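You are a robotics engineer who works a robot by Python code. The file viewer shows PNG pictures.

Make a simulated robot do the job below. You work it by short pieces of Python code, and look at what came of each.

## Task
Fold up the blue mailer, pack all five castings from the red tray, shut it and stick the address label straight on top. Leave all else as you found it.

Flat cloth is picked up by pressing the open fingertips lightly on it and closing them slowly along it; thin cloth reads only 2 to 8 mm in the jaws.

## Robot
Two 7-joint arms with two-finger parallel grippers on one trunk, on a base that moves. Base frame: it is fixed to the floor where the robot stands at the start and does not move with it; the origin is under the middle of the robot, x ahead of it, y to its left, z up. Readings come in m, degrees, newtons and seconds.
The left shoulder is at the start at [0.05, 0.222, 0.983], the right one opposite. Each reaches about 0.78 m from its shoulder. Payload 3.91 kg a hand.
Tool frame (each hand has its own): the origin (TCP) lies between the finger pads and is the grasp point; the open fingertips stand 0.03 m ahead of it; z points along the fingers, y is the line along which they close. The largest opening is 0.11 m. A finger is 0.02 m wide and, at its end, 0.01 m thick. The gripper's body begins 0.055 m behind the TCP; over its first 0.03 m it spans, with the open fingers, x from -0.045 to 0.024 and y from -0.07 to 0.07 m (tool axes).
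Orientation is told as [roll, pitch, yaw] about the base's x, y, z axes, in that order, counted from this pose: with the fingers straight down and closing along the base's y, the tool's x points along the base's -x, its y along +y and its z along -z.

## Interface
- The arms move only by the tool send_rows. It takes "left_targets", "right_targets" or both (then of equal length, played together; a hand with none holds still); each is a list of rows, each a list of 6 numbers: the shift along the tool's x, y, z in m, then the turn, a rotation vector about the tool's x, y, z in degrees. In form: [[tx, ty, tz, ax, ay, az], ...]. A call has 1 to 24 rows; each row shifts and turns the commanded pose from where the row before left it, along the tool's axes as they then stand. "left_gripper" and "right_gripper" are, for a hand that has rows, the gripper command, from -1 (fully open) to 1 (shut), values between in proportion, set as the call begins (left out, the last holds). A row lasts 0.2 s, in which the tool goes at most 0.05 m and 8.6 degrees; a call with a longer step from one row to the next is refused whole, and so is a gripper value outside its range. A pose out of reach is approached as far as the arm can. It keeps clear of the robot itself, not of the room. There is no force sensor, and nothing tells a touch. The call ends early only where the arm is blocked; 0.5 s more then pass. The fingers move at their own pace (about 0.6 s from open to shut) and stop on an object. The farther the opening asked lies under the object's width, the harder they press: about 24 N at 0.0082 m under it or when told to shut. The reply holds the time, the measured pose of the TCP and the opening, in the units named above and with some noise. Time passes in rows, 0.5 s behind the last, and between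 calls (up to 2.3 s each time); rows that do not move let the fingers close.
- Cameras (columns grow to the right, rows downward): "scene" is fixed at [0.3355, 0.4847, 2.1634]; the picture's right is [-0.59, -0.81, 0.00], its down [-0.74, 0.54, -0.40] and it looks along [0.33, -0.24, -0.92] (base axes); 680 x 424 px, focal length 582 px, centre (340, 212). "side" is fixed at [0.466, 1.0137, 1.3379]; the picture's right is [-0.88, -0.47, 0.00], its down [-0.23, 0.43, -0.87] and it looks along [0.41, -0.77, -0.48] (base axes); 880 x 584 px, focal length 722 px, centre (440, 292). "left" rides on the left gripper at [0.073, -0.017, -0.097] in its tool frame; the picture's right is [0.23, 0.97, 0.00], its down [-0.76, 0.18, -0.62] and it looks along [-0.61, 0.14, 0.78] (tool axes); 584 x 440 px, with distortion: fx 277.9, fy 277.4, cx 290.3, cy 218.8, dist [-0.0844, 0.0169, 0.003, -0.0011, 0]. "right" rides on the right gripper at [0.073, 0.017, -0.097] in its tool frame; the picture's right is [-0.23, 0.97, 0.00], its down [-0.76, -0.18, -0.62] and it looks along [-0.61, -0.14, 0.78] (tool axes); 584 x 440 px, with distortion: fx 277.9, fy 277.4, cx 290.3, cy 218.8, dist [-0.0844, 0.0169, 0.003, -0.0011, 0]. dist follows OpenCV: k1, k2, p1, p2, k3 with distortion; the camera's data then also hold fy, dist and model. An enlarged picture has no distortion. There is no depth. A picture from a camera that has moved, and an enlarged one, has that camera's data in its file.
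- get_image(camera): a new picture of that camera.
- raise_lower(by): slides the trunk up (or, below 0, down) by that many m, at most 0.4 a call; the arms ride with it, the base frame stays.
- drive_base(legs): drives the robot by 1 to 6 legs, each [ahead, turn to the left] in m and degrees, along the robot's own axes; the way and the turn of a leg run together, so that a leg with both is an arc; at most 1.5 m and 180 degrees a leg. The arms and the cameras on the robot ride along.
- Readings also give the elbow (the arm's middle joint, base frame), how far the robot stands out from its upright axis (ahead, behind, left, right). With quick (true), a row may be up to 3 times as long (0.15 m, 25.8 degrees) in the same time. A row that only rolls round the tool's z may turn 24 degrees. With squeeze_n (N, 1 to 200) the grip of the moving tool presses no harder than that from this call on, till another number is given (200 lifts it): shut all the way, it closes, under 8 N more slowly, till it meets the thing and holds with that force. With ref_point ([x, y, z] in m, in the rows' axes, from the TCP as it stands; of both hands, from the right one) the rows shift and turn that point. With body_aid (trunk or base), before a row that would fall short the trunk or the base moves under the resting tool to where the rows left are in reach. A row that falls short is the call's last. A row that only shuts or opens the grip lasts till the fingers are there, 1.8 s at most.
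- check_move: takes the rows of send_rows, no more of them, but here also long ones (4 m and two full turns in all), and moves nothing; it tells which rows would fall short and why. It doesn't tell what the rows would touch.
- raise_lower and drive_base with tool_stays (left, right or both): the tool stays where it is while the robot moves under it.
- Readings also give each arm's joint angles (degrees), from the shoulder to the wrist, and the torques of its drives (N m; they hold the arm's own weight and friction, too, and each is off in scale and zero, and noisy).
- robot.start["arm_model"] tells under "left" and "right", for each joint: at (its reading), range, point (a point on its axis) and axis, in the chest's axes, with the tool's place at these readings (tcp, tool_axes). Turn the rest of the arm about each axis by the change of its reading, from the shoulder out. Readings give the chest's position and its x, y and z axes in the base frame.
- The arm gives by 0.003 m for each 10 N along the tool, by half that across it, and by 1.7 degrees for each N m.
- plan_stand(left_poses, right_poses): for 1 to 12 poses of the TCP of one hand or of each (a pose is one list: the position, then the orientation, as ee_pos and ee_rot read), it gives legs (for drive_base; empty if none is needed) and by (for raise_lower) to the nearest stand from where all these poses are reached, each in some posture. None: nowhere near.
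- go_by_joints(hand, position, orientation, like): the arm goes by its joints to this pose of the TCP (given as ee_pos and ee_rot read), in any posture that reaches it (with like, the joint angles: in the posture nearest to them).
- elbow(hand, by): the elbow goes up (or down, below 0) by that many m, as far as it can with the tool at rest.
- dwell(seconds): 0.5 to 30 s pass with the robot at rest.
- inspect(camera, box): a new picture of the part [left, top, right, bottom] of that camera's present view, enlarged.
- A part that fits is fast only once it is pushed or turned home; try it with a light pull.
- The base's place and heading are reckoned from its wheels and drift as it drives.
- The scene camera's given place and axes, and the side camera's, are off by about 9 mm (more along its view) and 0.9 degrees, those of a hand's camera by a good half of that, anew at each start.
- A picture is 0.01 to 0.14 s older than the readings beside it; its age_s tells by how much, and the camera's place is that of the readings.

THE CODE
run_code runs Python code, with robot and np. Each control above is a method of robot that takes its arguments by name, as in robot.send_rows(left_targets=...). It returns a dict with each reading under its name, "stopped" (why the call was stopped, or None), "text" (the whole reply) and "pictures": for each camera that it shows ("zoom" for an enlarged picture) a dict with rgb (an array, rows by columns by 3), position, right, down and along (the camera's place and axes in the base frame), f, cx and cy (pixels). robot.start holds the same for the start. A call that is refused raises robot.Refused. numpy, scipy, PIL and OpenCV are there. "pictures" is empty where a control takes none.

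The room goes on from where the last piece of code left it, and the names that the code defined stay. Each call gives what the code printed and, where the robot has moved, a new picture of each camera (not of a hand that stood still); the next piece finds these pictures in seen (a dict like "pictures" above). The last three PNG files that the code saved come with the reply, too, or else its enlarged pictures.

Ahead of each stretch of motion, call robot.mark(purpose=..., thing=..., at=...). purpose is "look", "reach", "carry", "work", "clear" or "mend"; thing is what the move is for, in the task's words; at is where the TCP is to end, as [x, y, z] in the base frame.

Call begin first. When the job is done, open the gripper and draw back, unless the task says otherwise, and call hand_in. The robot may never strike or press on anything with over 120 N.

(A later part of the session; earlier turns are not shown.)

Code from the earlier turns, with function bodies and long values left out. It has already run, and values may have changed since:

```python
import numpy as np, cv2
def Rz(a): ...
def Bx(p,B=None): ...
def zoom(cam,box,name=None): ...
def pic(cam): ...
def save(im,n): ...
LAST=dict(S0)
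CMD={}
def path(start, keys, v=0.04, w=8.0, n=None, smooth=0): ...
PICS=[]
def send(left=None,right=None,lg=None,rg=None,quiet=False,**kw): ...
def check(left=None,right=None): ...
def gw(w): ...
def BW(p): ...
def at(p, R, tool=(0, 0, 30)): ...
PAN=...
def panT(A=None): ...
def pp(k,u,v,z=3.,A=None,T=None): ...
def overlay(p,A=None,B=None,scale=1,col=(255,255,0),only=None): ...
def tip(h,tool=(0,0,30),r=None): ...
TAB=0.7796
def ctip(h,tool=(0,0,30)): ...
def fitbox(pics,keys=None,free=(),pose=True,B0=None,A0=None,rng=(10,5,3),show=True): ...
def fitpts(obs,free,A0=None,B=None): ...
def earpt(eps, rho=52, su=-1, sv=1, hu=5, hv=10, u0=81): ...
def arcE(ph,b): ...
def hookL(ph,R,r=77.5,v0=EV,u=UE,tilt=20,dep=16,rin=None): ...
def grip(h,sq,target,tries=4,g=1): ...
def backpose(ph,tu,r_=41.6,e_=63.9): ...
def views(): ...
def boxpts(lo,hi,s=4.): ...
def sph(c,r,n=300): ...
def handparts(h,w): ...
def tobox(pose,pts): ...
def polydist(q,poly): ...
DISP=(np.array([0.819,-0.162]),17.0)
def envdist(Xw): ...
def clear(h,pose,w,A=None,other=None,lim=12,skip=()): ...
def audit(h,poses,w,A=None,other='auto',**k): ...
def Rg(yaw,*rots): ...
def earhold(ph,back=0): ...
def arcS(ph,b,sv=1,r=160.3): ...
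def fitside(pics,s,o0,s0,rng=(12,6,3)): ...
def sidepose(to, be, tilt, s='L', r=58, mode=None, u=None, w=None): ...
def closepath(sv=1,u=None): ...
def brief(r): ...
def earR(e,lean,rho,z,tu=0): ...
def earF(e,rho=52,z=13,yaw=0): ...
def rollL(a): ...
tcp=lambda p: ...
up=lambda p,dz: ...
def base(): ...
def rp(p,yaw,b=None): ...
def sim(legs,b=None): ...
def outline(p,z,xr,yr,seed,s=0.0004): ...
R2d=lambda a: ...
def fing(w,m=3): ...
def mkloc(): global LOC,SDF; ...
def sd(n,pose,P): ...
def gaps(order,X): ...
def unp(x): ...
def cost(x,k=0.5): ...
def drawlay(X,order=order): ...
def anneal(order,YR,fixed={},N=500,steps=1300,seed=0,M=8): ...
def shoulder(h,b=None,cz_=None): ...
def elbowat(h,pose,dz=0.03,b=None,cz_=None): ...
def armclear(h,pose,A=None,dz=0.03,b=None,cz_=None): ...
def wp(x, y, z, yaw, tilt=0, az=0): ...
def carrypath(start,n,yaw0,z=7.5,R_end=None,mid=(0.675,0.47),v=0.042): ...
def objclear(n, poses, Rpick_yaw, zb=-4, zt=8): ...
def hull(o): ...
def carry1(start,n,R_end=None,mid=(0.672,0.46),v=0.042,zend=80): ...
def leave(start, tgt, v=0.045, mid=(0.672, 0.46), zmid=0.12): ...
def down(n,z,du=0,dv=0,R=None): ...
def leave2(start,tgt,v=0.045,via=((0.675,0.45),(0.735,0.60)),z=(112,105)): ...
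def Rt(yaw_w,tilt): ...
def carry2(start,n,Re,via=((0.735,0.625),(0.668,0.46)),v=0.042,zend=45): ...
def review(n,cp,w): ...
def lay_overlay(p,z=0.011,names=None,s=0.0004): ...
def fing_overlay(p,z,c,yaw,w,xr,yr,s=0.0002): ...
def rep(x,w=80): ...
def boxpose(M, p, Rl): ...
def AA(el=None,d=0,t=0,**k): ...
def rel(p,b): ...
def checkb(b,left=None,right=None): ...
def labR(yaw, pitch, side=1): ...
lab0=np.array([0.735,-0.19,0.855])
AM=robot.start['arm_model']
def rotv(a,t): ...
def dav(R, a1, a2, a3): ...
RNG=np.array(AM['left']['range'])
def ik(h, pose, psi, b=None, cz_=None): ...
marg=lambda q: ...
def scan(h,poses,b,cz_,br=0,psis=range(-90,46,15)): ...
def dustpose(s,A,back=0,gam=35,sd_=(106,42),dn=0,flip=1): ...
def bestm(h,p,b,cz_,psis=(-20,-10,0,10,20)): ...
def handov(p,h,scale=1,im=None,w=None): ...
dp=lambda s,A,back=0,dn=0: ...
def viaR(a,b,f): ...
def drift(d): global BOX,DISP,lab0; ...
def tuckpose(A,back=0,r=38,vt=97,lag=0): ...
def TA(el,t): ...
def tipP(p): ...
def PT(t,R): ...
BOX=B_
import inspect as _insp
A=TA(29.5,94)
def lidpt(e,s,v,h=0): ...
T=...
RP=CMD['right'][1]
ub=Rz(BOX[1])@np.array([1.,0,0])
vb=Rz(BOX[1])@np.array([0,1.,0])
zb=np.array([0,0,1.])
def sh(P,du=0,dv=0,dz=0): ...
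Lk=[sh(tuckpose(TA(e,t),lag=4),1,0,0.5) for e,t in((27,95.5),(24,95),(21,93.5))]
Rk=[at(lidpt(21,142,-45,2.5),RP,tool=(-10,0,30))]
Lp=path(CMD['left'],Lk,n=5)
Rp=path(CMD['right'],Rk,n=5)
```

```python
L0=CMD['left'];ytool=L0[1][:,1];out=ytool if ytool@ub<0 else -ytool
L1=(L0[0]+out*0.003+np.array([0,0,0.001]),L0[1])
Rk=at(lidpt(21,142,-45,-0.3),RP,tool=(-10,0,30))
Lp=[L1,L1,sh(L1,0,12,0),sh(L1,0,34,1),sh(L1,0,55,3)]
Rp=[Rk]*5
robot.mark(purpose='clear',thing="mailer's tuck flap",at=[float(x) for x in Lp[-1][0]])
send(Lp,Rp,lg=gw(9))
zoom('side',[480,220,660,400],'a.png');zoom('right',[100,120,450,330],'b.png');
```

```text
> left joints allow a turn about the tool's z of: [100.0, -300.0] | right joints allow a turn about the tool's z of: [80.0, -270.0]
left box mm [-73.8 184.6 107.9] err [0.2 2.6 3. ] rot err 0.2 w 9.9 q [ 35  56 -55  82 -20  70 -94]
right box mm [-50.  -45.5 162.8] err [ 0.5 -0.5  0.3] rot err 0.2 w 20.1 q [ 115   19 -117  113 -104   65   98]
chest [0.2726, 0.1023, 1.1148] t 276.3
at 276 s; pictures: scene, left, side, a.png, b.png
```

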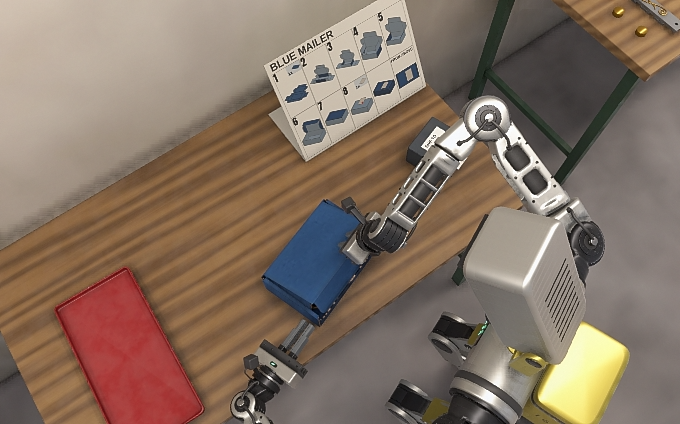

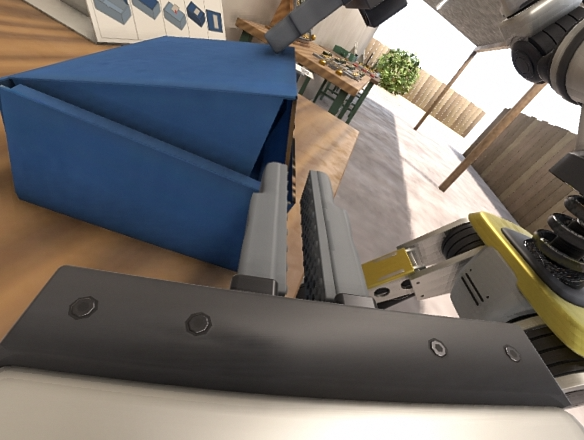

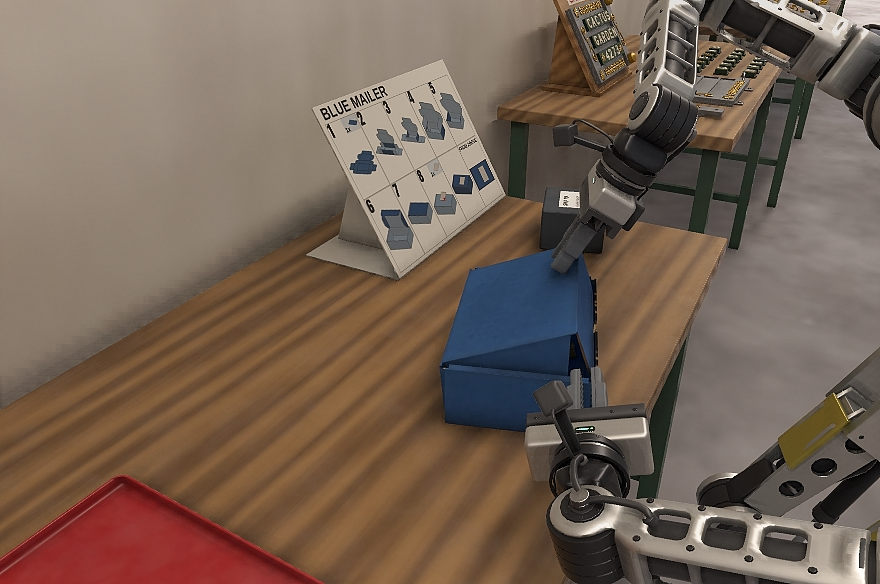

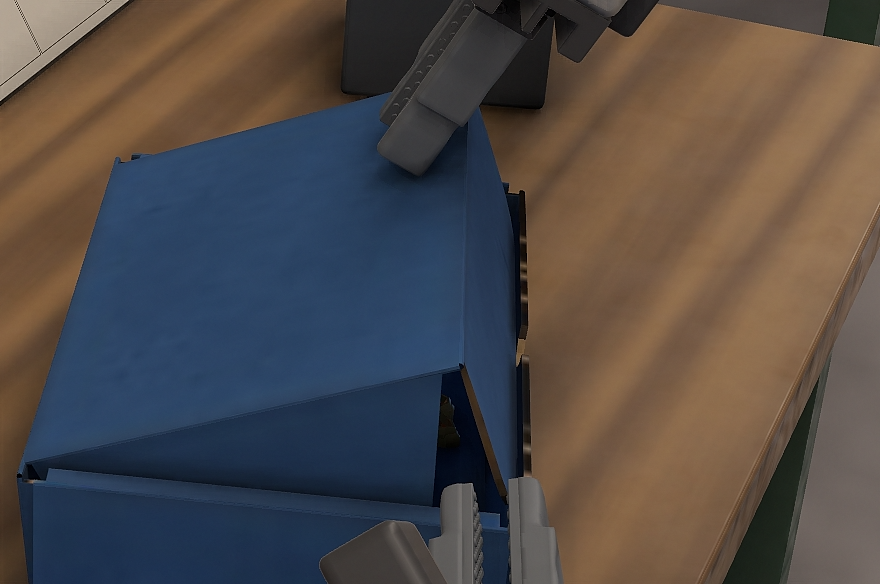

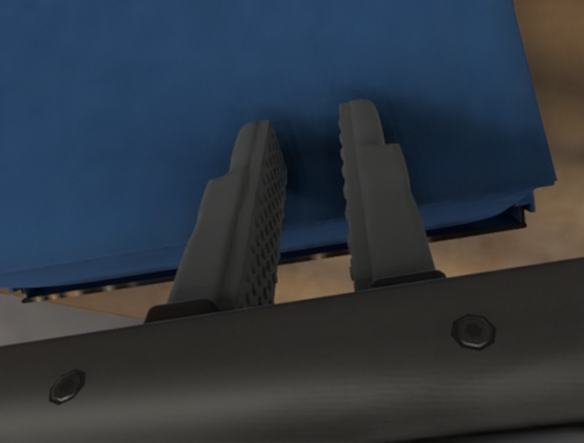

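```python
pv=views()+[pic('left')]
z3=zoom('side',[540,260,630,380],'a.png')
A0=dict(TA(21.5,86),B=84.5)
save(overlay(pv[0],A0,BOX,1,only=['lid','tuck','F','B','oL']),'b.png')
save(overlay(pv[1],A0,BOX,1,only=['lid','tuck','F','B','oL']),'c.png')
```

```text
at 276 s; pictures: a.png, b.png, c.png
```

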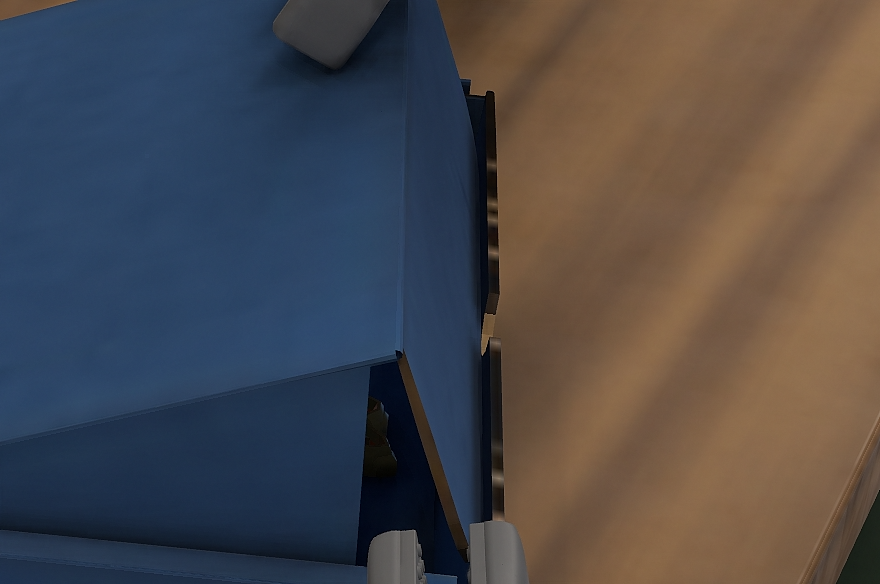

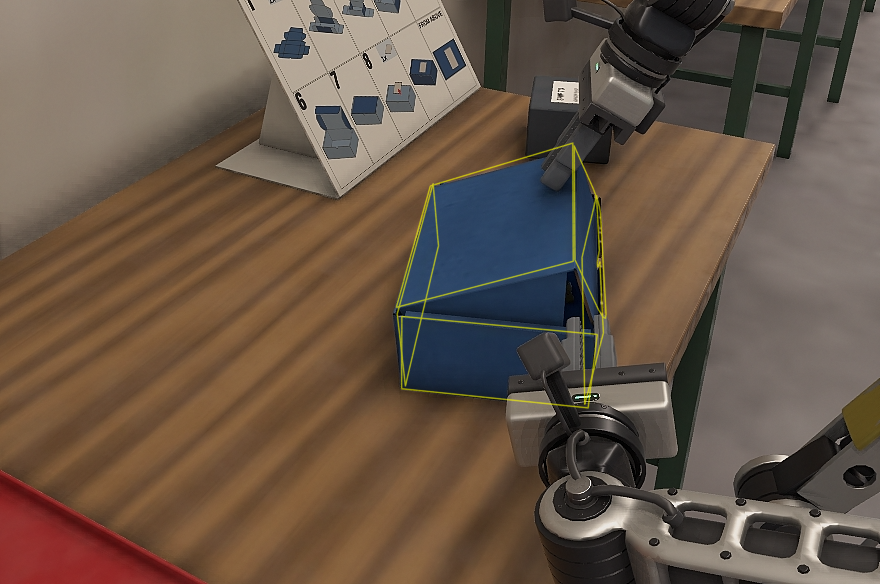

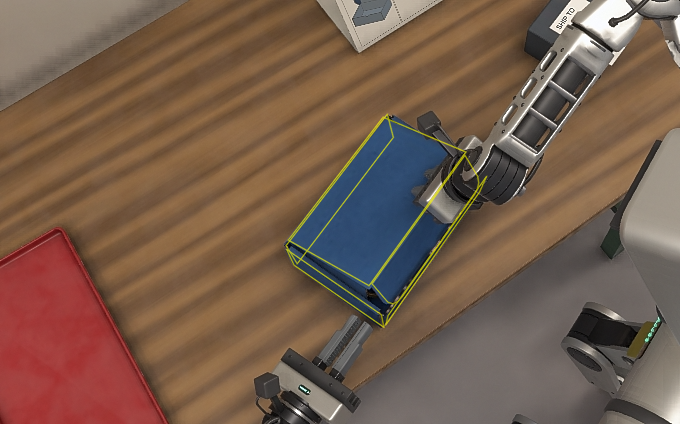

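```python
Rp=[at(lidpt(e,142,-45,0),RP,tool=(-10,0,30)) for e in (18.5,15,11.5,8,5,2.5,0.7,-0.5)]
check(None,Rp)
robot.mark(purpose='work',thing="mailer's lid",at=[float(x) for x in Rp[-1][0]])
tq0=np.array(LAST[[k for k in LAST if k.startswith('right') and 'torque' in k][0]])
send(None,Rp)
print(tip('right',(-10,0,30)).round(1))
zoom('side',[420,230,660,450],'a.png');zoom('left',[0,20,340,280],'b.png');zoom('right',[0,0,500,330],'c.png');
```

```text
right every row is in reach
  > right joints allow a turn about the tool's z of: [110.0, -290.0]
left box mm [-73.8 184.1 107.9] err [0.2 2.1 3. ] rot err 0.2 w 9.9 q [ 35  56 -55  82 -20  70 -94]
right box mm [-59.3 -45.5 113.9] err [ 1.1 -0.5  3.2] rot err 0.1 w 20.1 q [ 109   17 -121  113 -113   64  105]
chest [0.2725, 0.1022, 1.1148] t 278.1
[-54.  -45.5  82.7]
at 278 s; pictures: scene, right, side, a.png, b.png, c.png
```

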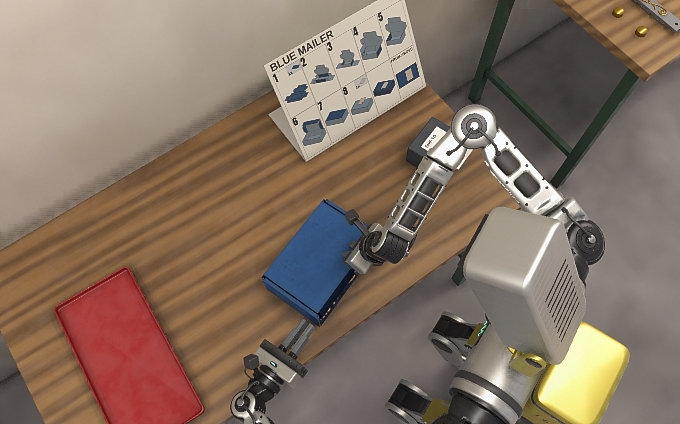

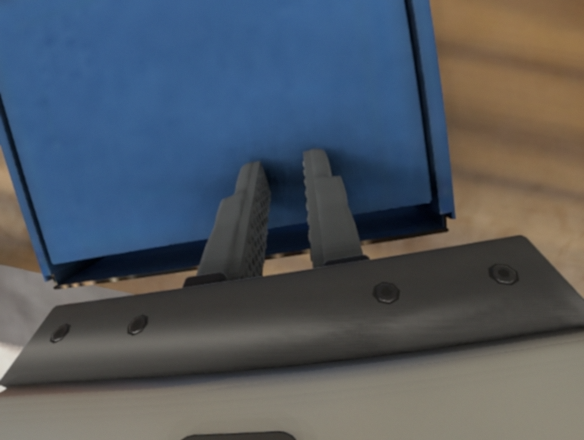

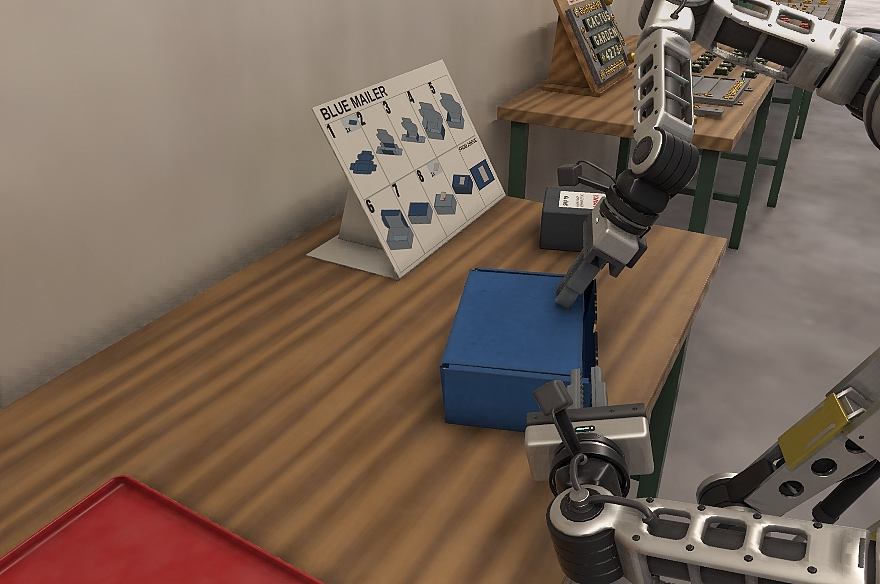

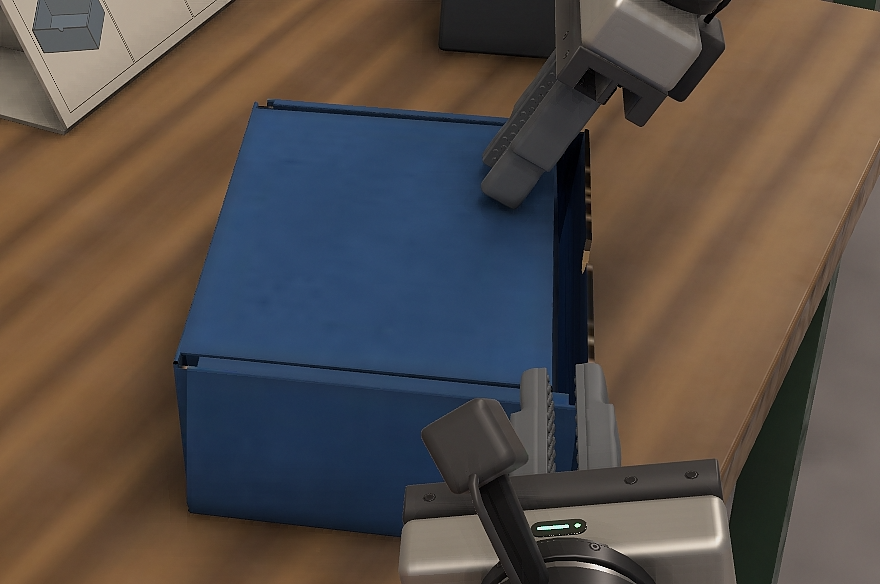

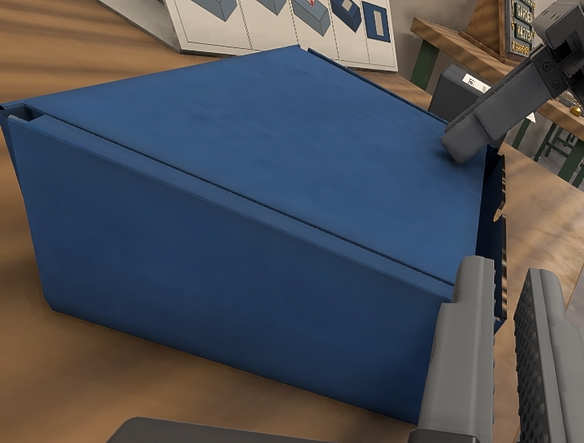

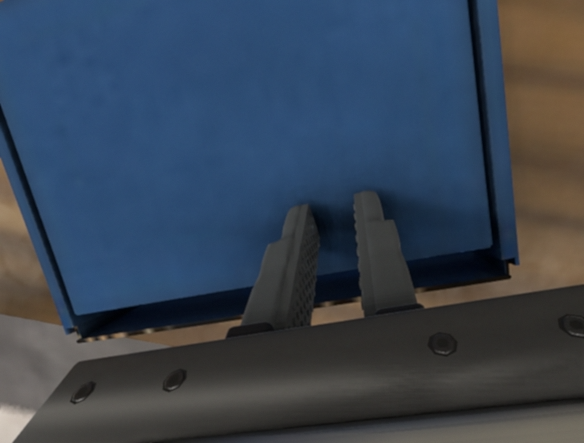

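```python
tk=[k for k in LAST if k.startswith('right') and 'torque' in k][0]
r=robot.get_image(camera='side');print([k for k in r if k!='pictures'])
print(tq0,LAST[tk])
pv=views()+[pic('left'),pic('right')]
A0=dict(TA(0.5,82),B=84.5)
B_,A_=fitbox(pv[:2],keys=['lid','F','B','oL','oR','sL','sR'],free=('F','B','lid'),A0=A0)
pz=zoom('side',[420,230,660,450]);save(overlay(pz,A_,B_,1,only=['lid','F','B','oL','sL','sR']),'a.png')
pz=zoom('left',[0,20,340,280]);save(overlay(pz,A_,B_,2,only=['lid','F','B','oL','sL','sR']),'b.png')
zoom('side',[530,255,620,345],'c.png');
```

```text
['stopped', 'text', 'taken']
[12.36  0.54  5.91 -1.6  -0.44  0.06 -0.03] [10.89, -0.42, 4.91, -1.12, -0.33, -0.11, 0.04]
fit [0.742  0.2689] 17.4 {'F': np.float64(83.8), 'B': np.float64(84.3), 'lid': np.float64(93.1)} n [169, 117] med 0.33
at 278 s; pictures: a.png, b.png, c.png
```

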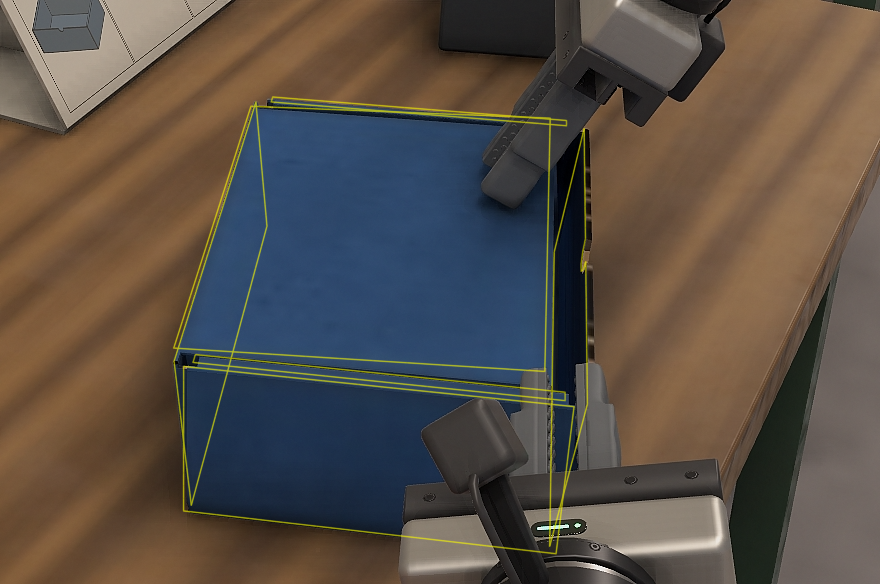

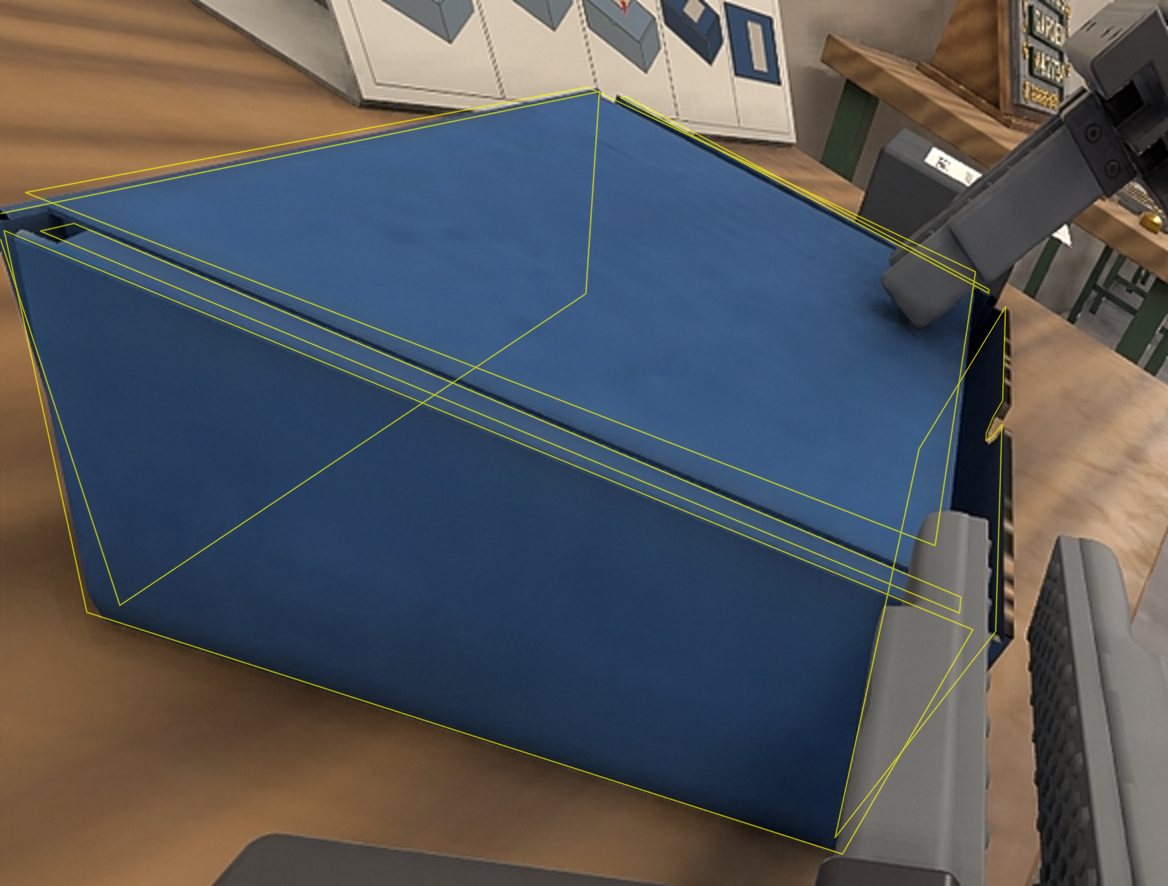

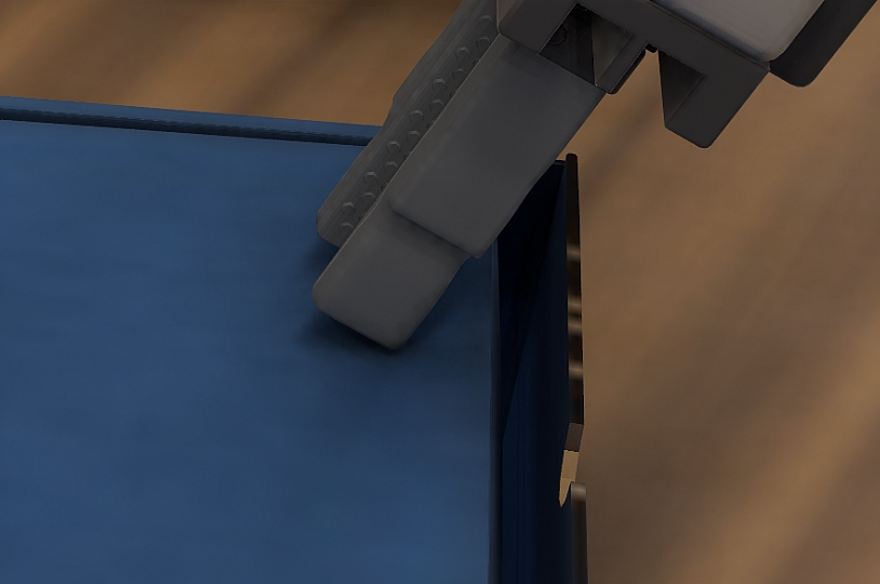

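```python
print(PAN['dL'][3])
zoom('side',[415,135,510,235],'a.png');zoom('scene',[345,50,425,125],'b.png');zoom('side',[530,170,630,255],'c.png');
```

```text
[(161, 116.5), (163.5, 130), (171, 144), (185, 159), (205, 173), (230, 185), (287, 185), (310, 116.5)]
at 278 s; pictures: a.png, b.png, c.png
```

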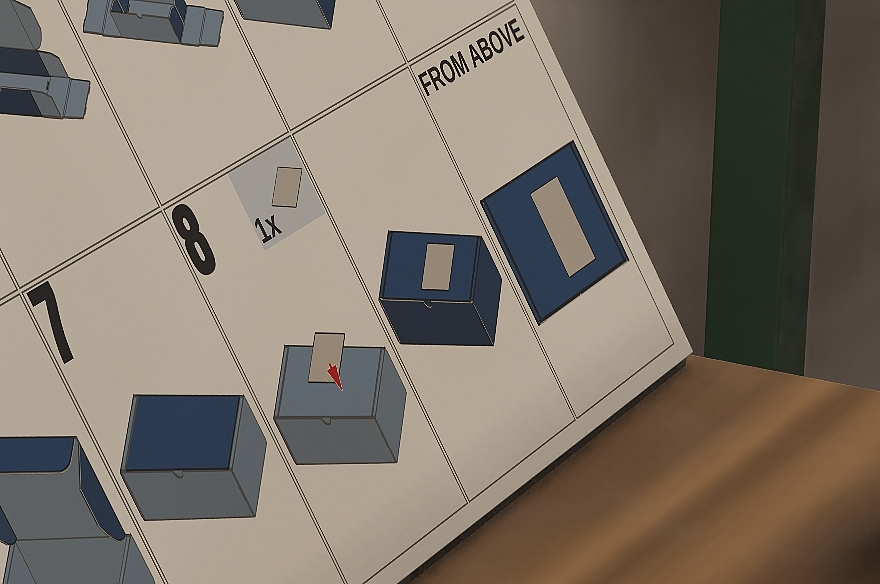

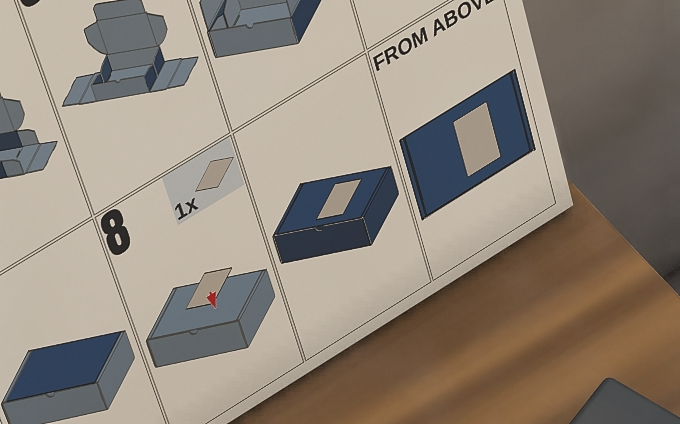

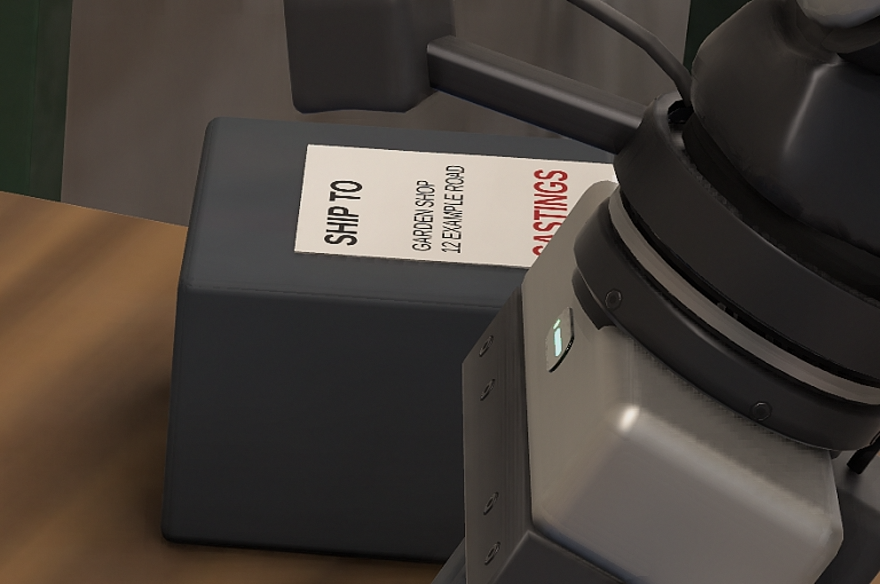

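```python
print(lab0,(Bx(lab0)-[0,0,TAB])*1000)
print(LAST['text'])
```

```text
[ 0.7363 -0.1848  0.855 ] [-148.1608 -427.2847   75.4   ]
clock: 278.1
left_ee_pos: [0.6132, 0.4187, 0.8875]
left_ee_rot: [90.5, 76.3, -161.0]
left_width: 0.0099
left_joint angles: [35.4, 55.7, -54.7, 82.2, -20.3, 70.3, -93.5]
left_joint torques: [10.56, 5.96, 5.53, 2.63, 0.73, 0.24, -0.12]
left_elbow: [0.2766, 0.59, 0.975]
right_ee_pos: [0.6997, 0.2055, 0.8935]
right_ee_rot: [0.0, 28.0, -161.6]
right_width: 0.0201
right_joint angles: [109.0, 16.8, -120.7, 113.4, -113.1, 64.2, 104.8]
right_joint torques: [10.89, -0.42, 4.91, -1.12, -0.33, -0.11, 0.04]
right_elbow: [0.6761, -0.0711, 1.2011]
right joints allow a turn about the tool's z of: [110.0, -290.0]
trunk travel left (down, up): [-0.357, 0.125]
robot x, y, heading: [0.2713, 0.1028, 19.0]
stands out: [0.487, 0.293, 0.527, 0.356]
chest position: [0.2725, 0.1022, 1.1148]
chest axes: [[0.9467, 0.3221, 0.0002], [-0.3221, 0.9467, 0.0], [-0.0001, -0.0001, 1.0]]
at 278 s; pictures: none, as the robot has not moved
```

```python
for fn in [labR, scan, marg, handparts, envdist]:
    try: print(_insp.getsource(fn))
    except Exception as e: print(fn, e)
print(DISP, np.array(AM['right']['point']).round(3), RNG)
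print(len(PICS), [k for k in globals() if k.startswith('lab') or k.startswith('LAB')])
```

```text
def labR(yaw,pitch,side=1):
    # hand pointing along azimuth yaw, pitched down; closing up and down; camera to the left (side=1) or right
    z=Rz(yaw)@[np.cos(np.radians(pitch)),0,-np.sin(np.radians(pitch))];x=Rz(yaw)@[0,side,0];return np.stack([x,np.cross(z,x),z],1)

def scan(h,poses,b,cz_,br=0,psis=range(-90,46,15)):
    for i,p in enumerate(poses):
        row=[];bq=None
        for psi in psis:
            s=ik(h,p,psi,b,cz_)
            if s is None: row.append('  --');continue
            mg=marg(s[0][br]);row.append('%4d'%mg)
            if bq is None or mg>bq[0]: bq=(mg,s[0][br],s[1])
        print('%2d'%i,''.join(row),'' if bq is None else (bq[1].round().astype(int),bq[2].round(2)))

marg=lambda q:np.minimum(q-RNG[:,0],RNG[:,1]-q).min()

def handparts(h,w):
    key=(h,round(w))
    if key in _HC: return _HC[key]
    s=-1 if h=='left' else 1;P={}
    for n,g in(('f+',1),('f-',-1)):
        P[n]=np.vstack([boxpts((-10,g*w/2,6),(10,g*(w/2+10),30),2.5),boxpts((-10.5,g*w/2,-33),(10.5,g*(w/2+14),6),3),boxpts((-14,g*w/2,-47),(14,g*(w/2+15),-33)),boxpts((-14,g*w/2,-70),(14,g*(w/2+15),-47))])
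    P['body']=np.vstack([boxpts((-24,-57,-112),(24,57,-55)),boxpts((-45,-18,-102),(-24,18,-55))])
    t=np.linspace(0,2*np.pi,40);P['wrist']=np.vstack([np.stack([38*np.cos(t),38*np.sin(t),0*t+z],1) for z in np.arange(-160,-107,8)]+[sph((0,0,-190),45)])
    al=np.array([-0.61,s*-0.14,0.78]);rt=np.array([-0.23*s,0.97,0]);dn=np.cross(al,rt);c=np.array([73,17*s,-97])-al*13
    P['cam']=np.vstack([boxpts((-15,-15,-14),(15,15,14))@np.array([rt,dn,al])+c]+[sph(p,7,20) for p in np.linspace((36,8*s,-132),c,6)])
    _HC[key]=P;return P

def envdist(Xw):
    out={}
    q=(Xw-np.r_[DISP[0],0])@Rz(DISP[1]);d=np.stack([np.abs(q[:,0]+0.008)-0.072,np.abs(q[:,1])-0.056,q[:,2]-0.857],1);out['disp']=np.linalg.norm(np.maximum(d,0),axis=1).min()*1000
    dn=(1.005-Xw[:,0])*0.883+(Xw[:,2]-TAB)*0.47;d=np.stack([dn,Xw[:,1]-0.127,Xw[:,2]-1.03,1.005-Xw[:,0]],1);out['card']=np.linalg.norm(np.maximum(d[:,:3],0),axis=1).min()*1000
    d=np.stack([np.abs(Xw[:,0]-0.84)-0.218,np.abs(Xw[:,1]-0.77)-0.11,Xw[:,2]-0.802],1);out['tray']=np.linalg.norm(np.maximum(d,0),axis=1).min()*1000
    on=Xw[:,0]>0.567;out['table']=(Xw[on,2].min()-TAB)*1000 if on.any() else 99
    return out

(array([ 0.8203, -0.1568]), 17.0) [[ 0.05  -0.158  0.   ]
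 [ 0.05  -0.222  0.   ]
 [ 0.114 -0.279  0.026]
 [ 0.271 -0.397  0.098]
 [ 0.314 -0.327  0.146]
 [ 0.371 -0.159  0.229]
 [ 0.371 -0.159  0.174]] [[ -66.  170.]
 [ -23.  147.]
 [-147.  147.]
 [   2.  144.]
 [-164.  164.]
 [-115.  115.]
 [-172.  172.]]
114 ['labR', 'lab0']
at 278 s; pictures: none, as the robot has not moved
```

```python
BOX0=BOX
def labposes(dy,pitch,side):
    Rk=labR(17+dy,pitch,side);f=Rz(17)@[1.,0,0]
    g=lab0+f*0.020;pick=(g-Rk[:,2]*0.03,Rk)
    Rl=labR(17.4+dy,pitch+4,side);g2=BW((-47+20,0,95));place=(g2-Rl[:,2]*0.03,Rl)
    return pick,place
c0,h0=base()
for back in (0,0.1):
  b=(c0-Rz(h0)@[back,0,0],h0)
  for czz in (1.114,1.03,0.95):
    for dy in (0,20):
      for side in (1,-1):
        out=[]
        for br in (0,1):
          for P in labposes(dy,6,side):
            best=None
            for psi in range(-90,61,10):
                s=ik('right',P,psi,b,czz)
                if s is None: continue
                m=marg(s[0][br])
                if best is None or m>best[0]: best=(m,psi,s[0][br])
            out.append('%3d@%3d q5 %4d q7 %4d'%(best[0],best[1],best[2][4],best[2][6]) if best else '--')
        print(back,czz,dy,'%2d'%side,' | '.join(out))
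```

```text
0 1.114 0  1  22@ 50 q5  102 q7   60 |  33@-60 q5  130 q7  -19 |  22@-60 q5   86 q7   25 |  22@-80 q5  -58 q7  149
0 1.114 0 -1  22@-60 q5  -93 q7   25 |  22@-80 q5  121 q7  149 |  22@ 50 q5  -77 q7   60 |  33@-60 q5  -49 q7  -19
0 1.114 20  1  35@ 60 q5   76 q7   87 |  20@-50 q5  143 q7  -23 |  35@-50 q5  107 q7   13 |  25@-90 q5  -29 q7  116
0 1.114 20 -1  35@-50 q5  -72 q7   13 |  20@-60 q5  143 q7  147 |  35@ 60 q5 -103 q7   87 |  25@-90 q5  -29 q7  -63
0 1.03 0  1   9@-90 q5 -112 q7 -140 |  24@-70 q5  132 q7  -39 |   9@-90 q5   67 q7   39 |  24@-70 q5  -47 q7  140
0 1.03 0 -1   9@-90 q5 -112 q7   39 |  24@-70 q5  132 q7  140 |   9@-90 q5   67 q7 -140 |  24@-70 q5  -47 q7  -39
0 1.03 20  1  24@-90 q5  -97 q7 -145 |   7@-60 q5  156 q7  -44 |  24@-90 q5   82 q7   34 |  15@-90 q5  -21 q7  105
0 1.03 20 -1  24@-90 q5  -97 q7   34 |   7@-60 q5  156 q7  135 |  24@-90 q5   82 q7 -146 |  15@-90 q5  -21 q7  -74
0 0.95 0  1   2@-90 q5 -117 q7 -120 |  19@ 50 q5 -140 q7   49 |   2@-90 q5   62 q7   59 |  19@ 50 q5   39 q7 -130
0 0.95 0 -1   2@-90 q5 -117 q7   59 |  19@ 50 q5 -140 q7 -130 |   2@-90 q5   62 q7 -120 |  19@ 50 q5   39 q7   49
0 0.95 20  1  17@-90 q5  -96 q7 -128 |   2@-90 q5  161 q7  -81 |  17@-90 q5   83 q7   51 |  10@-90 q5  -18 q7   98
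0 0.95 20 -1  17@-90 q5  -96 q7   51 |   2@-90 q5  161 q7   98 |  17@-90 q5   83 q7 -128 |  10@-90 q5  -18 q7  -81
0.1 1.114 0  1  32@-60 q5 -111 q7 -134 |  27@-60 q5  135 q7  -21 |  32@-60 q5   68 q7   45 |  24@ 20 q5    1 q7 -147
0.1 1.114 0 -1  32@-60 q5 -111 q7   45 |  18@-70 q5  131 q7  153 |  32@-60 q5   68 q7 -134 |  35@-30 q5  -29 q7   -2
0.1 1.114 20  1  35@ 30 q5   67 q7   96 |  11@-40 q5  152 q7  -19 |  45@-50 q5  105 q7   16 |  31@-60 q5  -25 q7  140
0.1 1.114 20 -1  45@-50 q5  -74 q7   16 |  11@-40 q5  152 q7  160 |  35@ 30 q5 -112 q7   96 |  43@-40 q5  -27 q7  -19
0.1 1.03 0  1  21@-90 q5 -126 q7 -131 |  20@-70 q5  139 q7  -40 |  21@-90 q5   53 q7   48 |  25@-60 q5  -35 q7  146
0.1 1.03 0 -1  21@-90 q5 -126 q7   48 |  20@-70 q5  139 q7  139 |  21@-90 q5   53 q7 -131 |  33@-40 q5  -26 q7  -19
0.1 1.03 20  1  35@ 30 q5   72 q7   99 |  -2@-50 q5  166 q7  -40 |  35@-80 q5   79 q7   36 |  34@-60 q5  -13 q7  129
0.1 1.03 20 -1  34@-80 q5 -100 q7   36 |  -2@-50 q5  166 q7  139 |  34@ 30 q5 -107 q7   99 |  34@-60 q5  -13 q7  -50
0.1 0.95 0  1  14@-90 q5 -133 q7 -116 |  16@ 50 q5 -146 q7   41 |  14@-90 q5   46 q7   63 |  26@-50 q5  -24 q7  144
0.1 0.95 0 -1  14@-90 q5 -133 q7   63 |  16@ 50 q5 -146 q7 -138 |  14@-90 q5   46 q7 -116 |  28@ 30 q5   23 q7   27
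0.1 0.95 20  1  28@-90 q5 -108 q7 -130 |  -5@ 60 q5 -169 q7   55 |  28@-90 q5   71 q7   49 |  30@-60 q5   -5 q7  123
0.1 0.95 20 -1  28@-90 q5 -108 q7   49 |  -5@ 60 q5 -169 q7 -124 |  28@-90 q5   71 q7 -130 |  30@-60 q5   -5 q7  -56
at 278 s; pictures: none, as the robot has not moved
```

```python
def table(poses,b,czz,psis=range(-75,76,15)):
    for psi in psis:
        row=[]
        for P in poses:
            s=ik('right',P,psi,b,czz)
            row.append('--' if s is None else '%s E(%.2f,%.2f,%.2f)'%(' '.join('%4d'%x for x in s[0][0]),*((s[1]-b[0])@Rz(b[1]))))
        print('%4d'%psi,' | '.join(row))
print('now');table([CMD['right']],base(),1.114,range(15,61,15))
for back,czz,dy in((0,1.114,0),(0,1.114,20),(0.15,1.114,0)):
    print(back,czz,dy);table(labposes(dy,8,1),(c0-Rz(h0)@[back,0,0],h0),czz)
```

```text
now
  15   97   21 -108  113 -119   75   99 E(0.33,-0.32,1.14)
  30  109   16 -121  113 -113   63  105 E(0.33,-0.29,1.20)
  45  119    9 -132  113 -108   51  110 E(0.31,-0.26,1.25)
  60  128    0 -141  113 -103   39  115 E(0.29,-0.21,1.29)
0 1.114 0
 -75  -18   -7   52  122 -102   52 -153 E(-0.03,-0.20,0.83) |   12    4  -57  110  126   71  -29 E(0.12,-0.23,0.82)
 -60  -28    1   44  122  -97   39 -150 E(-0.08,-0.24,0.85) |   23   10  -67  110  132   81  -21 E(0.17,-0.26,0.84)
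 -45  -36   10   37  122  -93   25 -147 E(-0.11,-0.29,0.87) |   34   13  -78  110  140   89  -12 E(0.22,-0.27,0.88)
 -30  -44   21   32  122  -86   12 -148 E(-0.13,-0.34,0.91) |   47   14  -90  110  149   96   -2 E(0.27,-0.28,0.92)
 -15  -51   32   28  122   31    1  101 E(-0.13,-0.39,0.95) |   59   13 -102  110  159  102    9 E(0.30,-0.27,0.96)
   0  -59   44   25  122   87   14   51 E(-0.12,-0.44,0.99) |   71    9 -113  110  170  105   21 E(0.33,-0.25,1.01)
  15  -67   56   24  122   93   27   52 E(-0.09,-0.47,1.04) |   82    3 -123  110 -177  106   34 E(0.34,-0.23,1.06)
  30   99  112 -152  122   98   41   54 E(-0.05,-0.50,1.08) |   91   -3 -132  110 -165  104   47 E(0.35,-0.19,1.11)
  45   72  101 -133  122  103   54   58 E(0.00,-0.52,1.11) |  100  -12 -140  110 -154  100   59 E(0.34,-0.15,1.15)
  60   -5   98  -63  122  107   67   62 E(0.06,-0.52,1.14) |  107  -22 -146  110 -145   94   70 E(0.31,-0.10,1.18)
  75  -47  108  -30  122  113   79   67 E(0.12,-0.51,1.16) |  114  -32 -152  110 -136   86   80 E(0.28,-0.05,1.20)
0 1.114 20
 -75  -11    3   59  109  -90   76 -160 E(0.00,-0.26,0.82) |    5   12  -44  119  148   47  -48 E(0.09,-0.27,0.82)
 -60  -21   10   51  109  -81   63 -161 E(-0.04,-0.29,0.84) |   15   20  -55  119  146   54  -34 E(0.14,-0.31,0.84)
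 -45  -30   18   44  109  -71   51 -164 E(-0.08,-0.33,0.87) |   27   26  -68  119  147   61  -21 E(0.18,-0.34,0.87)
 -30  -39   27   39  109  -58   40 -172 E(-0.10,-0.37,0.91) |   41   29  -82  119  149   68   -9 E(0.23,-0.35,0.91)
 -15  -48   37   35  109  -38   31  173 E(-0.11,-0.41,0.95) |   56   29  -98  119  152   74    2 E(0.27,-0.35,0.96)
   0  -57   47   32  109   -8   26  149 E(-0.10,-0.45,1.00) |   69   25 -112  119  157   80   14 E(0.31,-0.34,1.01)
  15  112  122 -148  109   24   27  122 E(-0.08,-0.48,1.04) |   82   19 -125  119  163   84   27 E(0.33,-0.31,1.06)
  30   97  112 -143  109   49   35  103 E(-0.05,-0.50,1.08) |   92   11 -135  119  169   87   40 E(0.34,-0.27,1.11)
  45   69  103 -126  109   65   45   92 E(-0.01,-0.52,1.12) |  100    1 -144  119  176   89   53 E(0.35,-0.22,1.15)
  60   11  100  -78  109   76   57   87 E(0.05,-0.52,1.15) |  106   -9 -152  119 -176   89   66 E(0.33,-0.17,1.18)
  75  -33  107  -43  109   86   69   85 E(0.10,-0.51,1.17) |  112  -20 -158  119 -169   87   79 E(0.31,-0.11,1.20)
0.15 1.114 0
 -75   -4   11   29  104 -121   33 -133 E(0.05,-0.29,0.82) |   27   -5  -40   82  133   52  -31 E(0.20,-0.18,0.86)
 -60   -9   22   21  104 -125   23 -119 E(0.02,-0.34,0.84) |   34    1  -52   82  140   59  -22 E(0.23,-0.21,0.87)
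 -45  -13   33   13  104 -140   14  -94 E(0.01,-0.39,0.87) |   42    6  -64   82  147   65  -13 E(0.26,-0.24,0.90)
 -30  -16   44    6  104  174   10  -39 E(0.01,-0.43,0.91) |   51    9  -76   82  154   70   -4 E(0.29,-0.25,0.93)
 -15  -16   56   -2  104  135   16    9 E(0.02,-0.47,0.95) |   61   10  -90   82  162   74    5 E(0.31,-0.26,0.97)
   0  -12   67  -16  104  123   25   31 E(0.04,-0.50,1.00) |   71    9 -103   82  171   76   15 E(0.33,-0.25,1.01)
  15    7   78  -45  104  121   35   44 E(0.07,-0.51,1.04) |   80    6 -115   82 -179   77   26 E(0.34,-0.24,1.06)
  30   72   80 -118  104  123   45   54 E(0.11,-0.51,1.08) |   88    1 -127   82 -171   76   36 E(0.35,-0.21,1.10)
  45  -75  108   21  104  126   55   63 E(0.15,-0.50,1.12) |   95   -5 -139   82 -162   73   46 E(0.35,-0.18,1.13)
  60  -69  120    6  104  131   65   71 E(0.20,-0.48,1.15) |  101  -13 -149   82 -154   70   56 E(0.33,-0.14,1.15)
  75  -68  131   -3  104  136   73   80 E(0.24,-0.44,1.17) |  105  -22 -159   82 -146   65   65 E(0.32,-0.10,1.17)
at 278 s; pictures: none, as the robot has not moved
```

```python
Rp=[at(lidpt(e,142,-45,0),RP,tool=(-10,0,30)) for e in (-1.6,-2.8,-2.8)]
robot.mark(purpose='work',thing="mailer's lid",at=[float(x) for x in Rp[-1][0]])
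send(None,Rp)
print(ctip('right',(-10,0,30)).round(1),tip('right',(-10,0,30)).round(1),LAST[tk])
pA=zoom('side',[420,230,660,450],'a.png');pB=zoom('left',[0,20,340,280])
Rk=[at((-56,-45,92),RP,tool=(-10,0,30)),at((-64,-60,150),RP,tool=(-10,0,30))]
Rp=path(CMD['right'],Rk,v=0.025,smooth=2)
robot.mark(purpose='clear',thing="mailer's lid",at=[float(x) for x in Rp[-1][0]])
send(None,Rp)
pC=zoom('side',[420,230,660,450],'b.png');pD=zoom('left',[0,20,340,280]);save(np.hstack([pB['rgb'],pD['rgb']]),'c.png')
```

```text
> right joints allow a turn about the tool's z of: [110.0, -290.0]
left box mm [-74.  184.3 108. ] err [0.  2.3 3.1] rot err 0.2 w 9.9 q [ 35  56 -55  82 -20  70 -94]
right box mm [-60.2 -45.7 108.8] err [ 0.1 -0.7  3.8] rot err 0.2 w 20.1 q [ 108   17 -121  114 -114   64  106]
chest [0.2723, 0.1022, 1.1149] t 278.7
[-55.1 -45.   73.8] [-54.8 -45.8  77.6] [10.12, -0.34, 4.4, -0.41, 0.05, -0.08, 0.03]
  > right joints allow a turn about the tool's z of: [80.0, -270.0]
left box mm [-73.7 184.3 107.7] err [0.3 2.3 2.8] rot err 0.2 w 9.9 q [ 35  56 -55  82 -20  70 -94]
right box mm [-70.1 -61.4 181.8] err [-0.8 -1.4  0.6] rot err 0.2 w 20.1 q [ 118   22 -116  119 -103   67   99]
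chest [0.2717, 0.1026, 1.1171] t 280.0
at 280 s; pictures: scene, right, side, a.png, b.png, c.png
```

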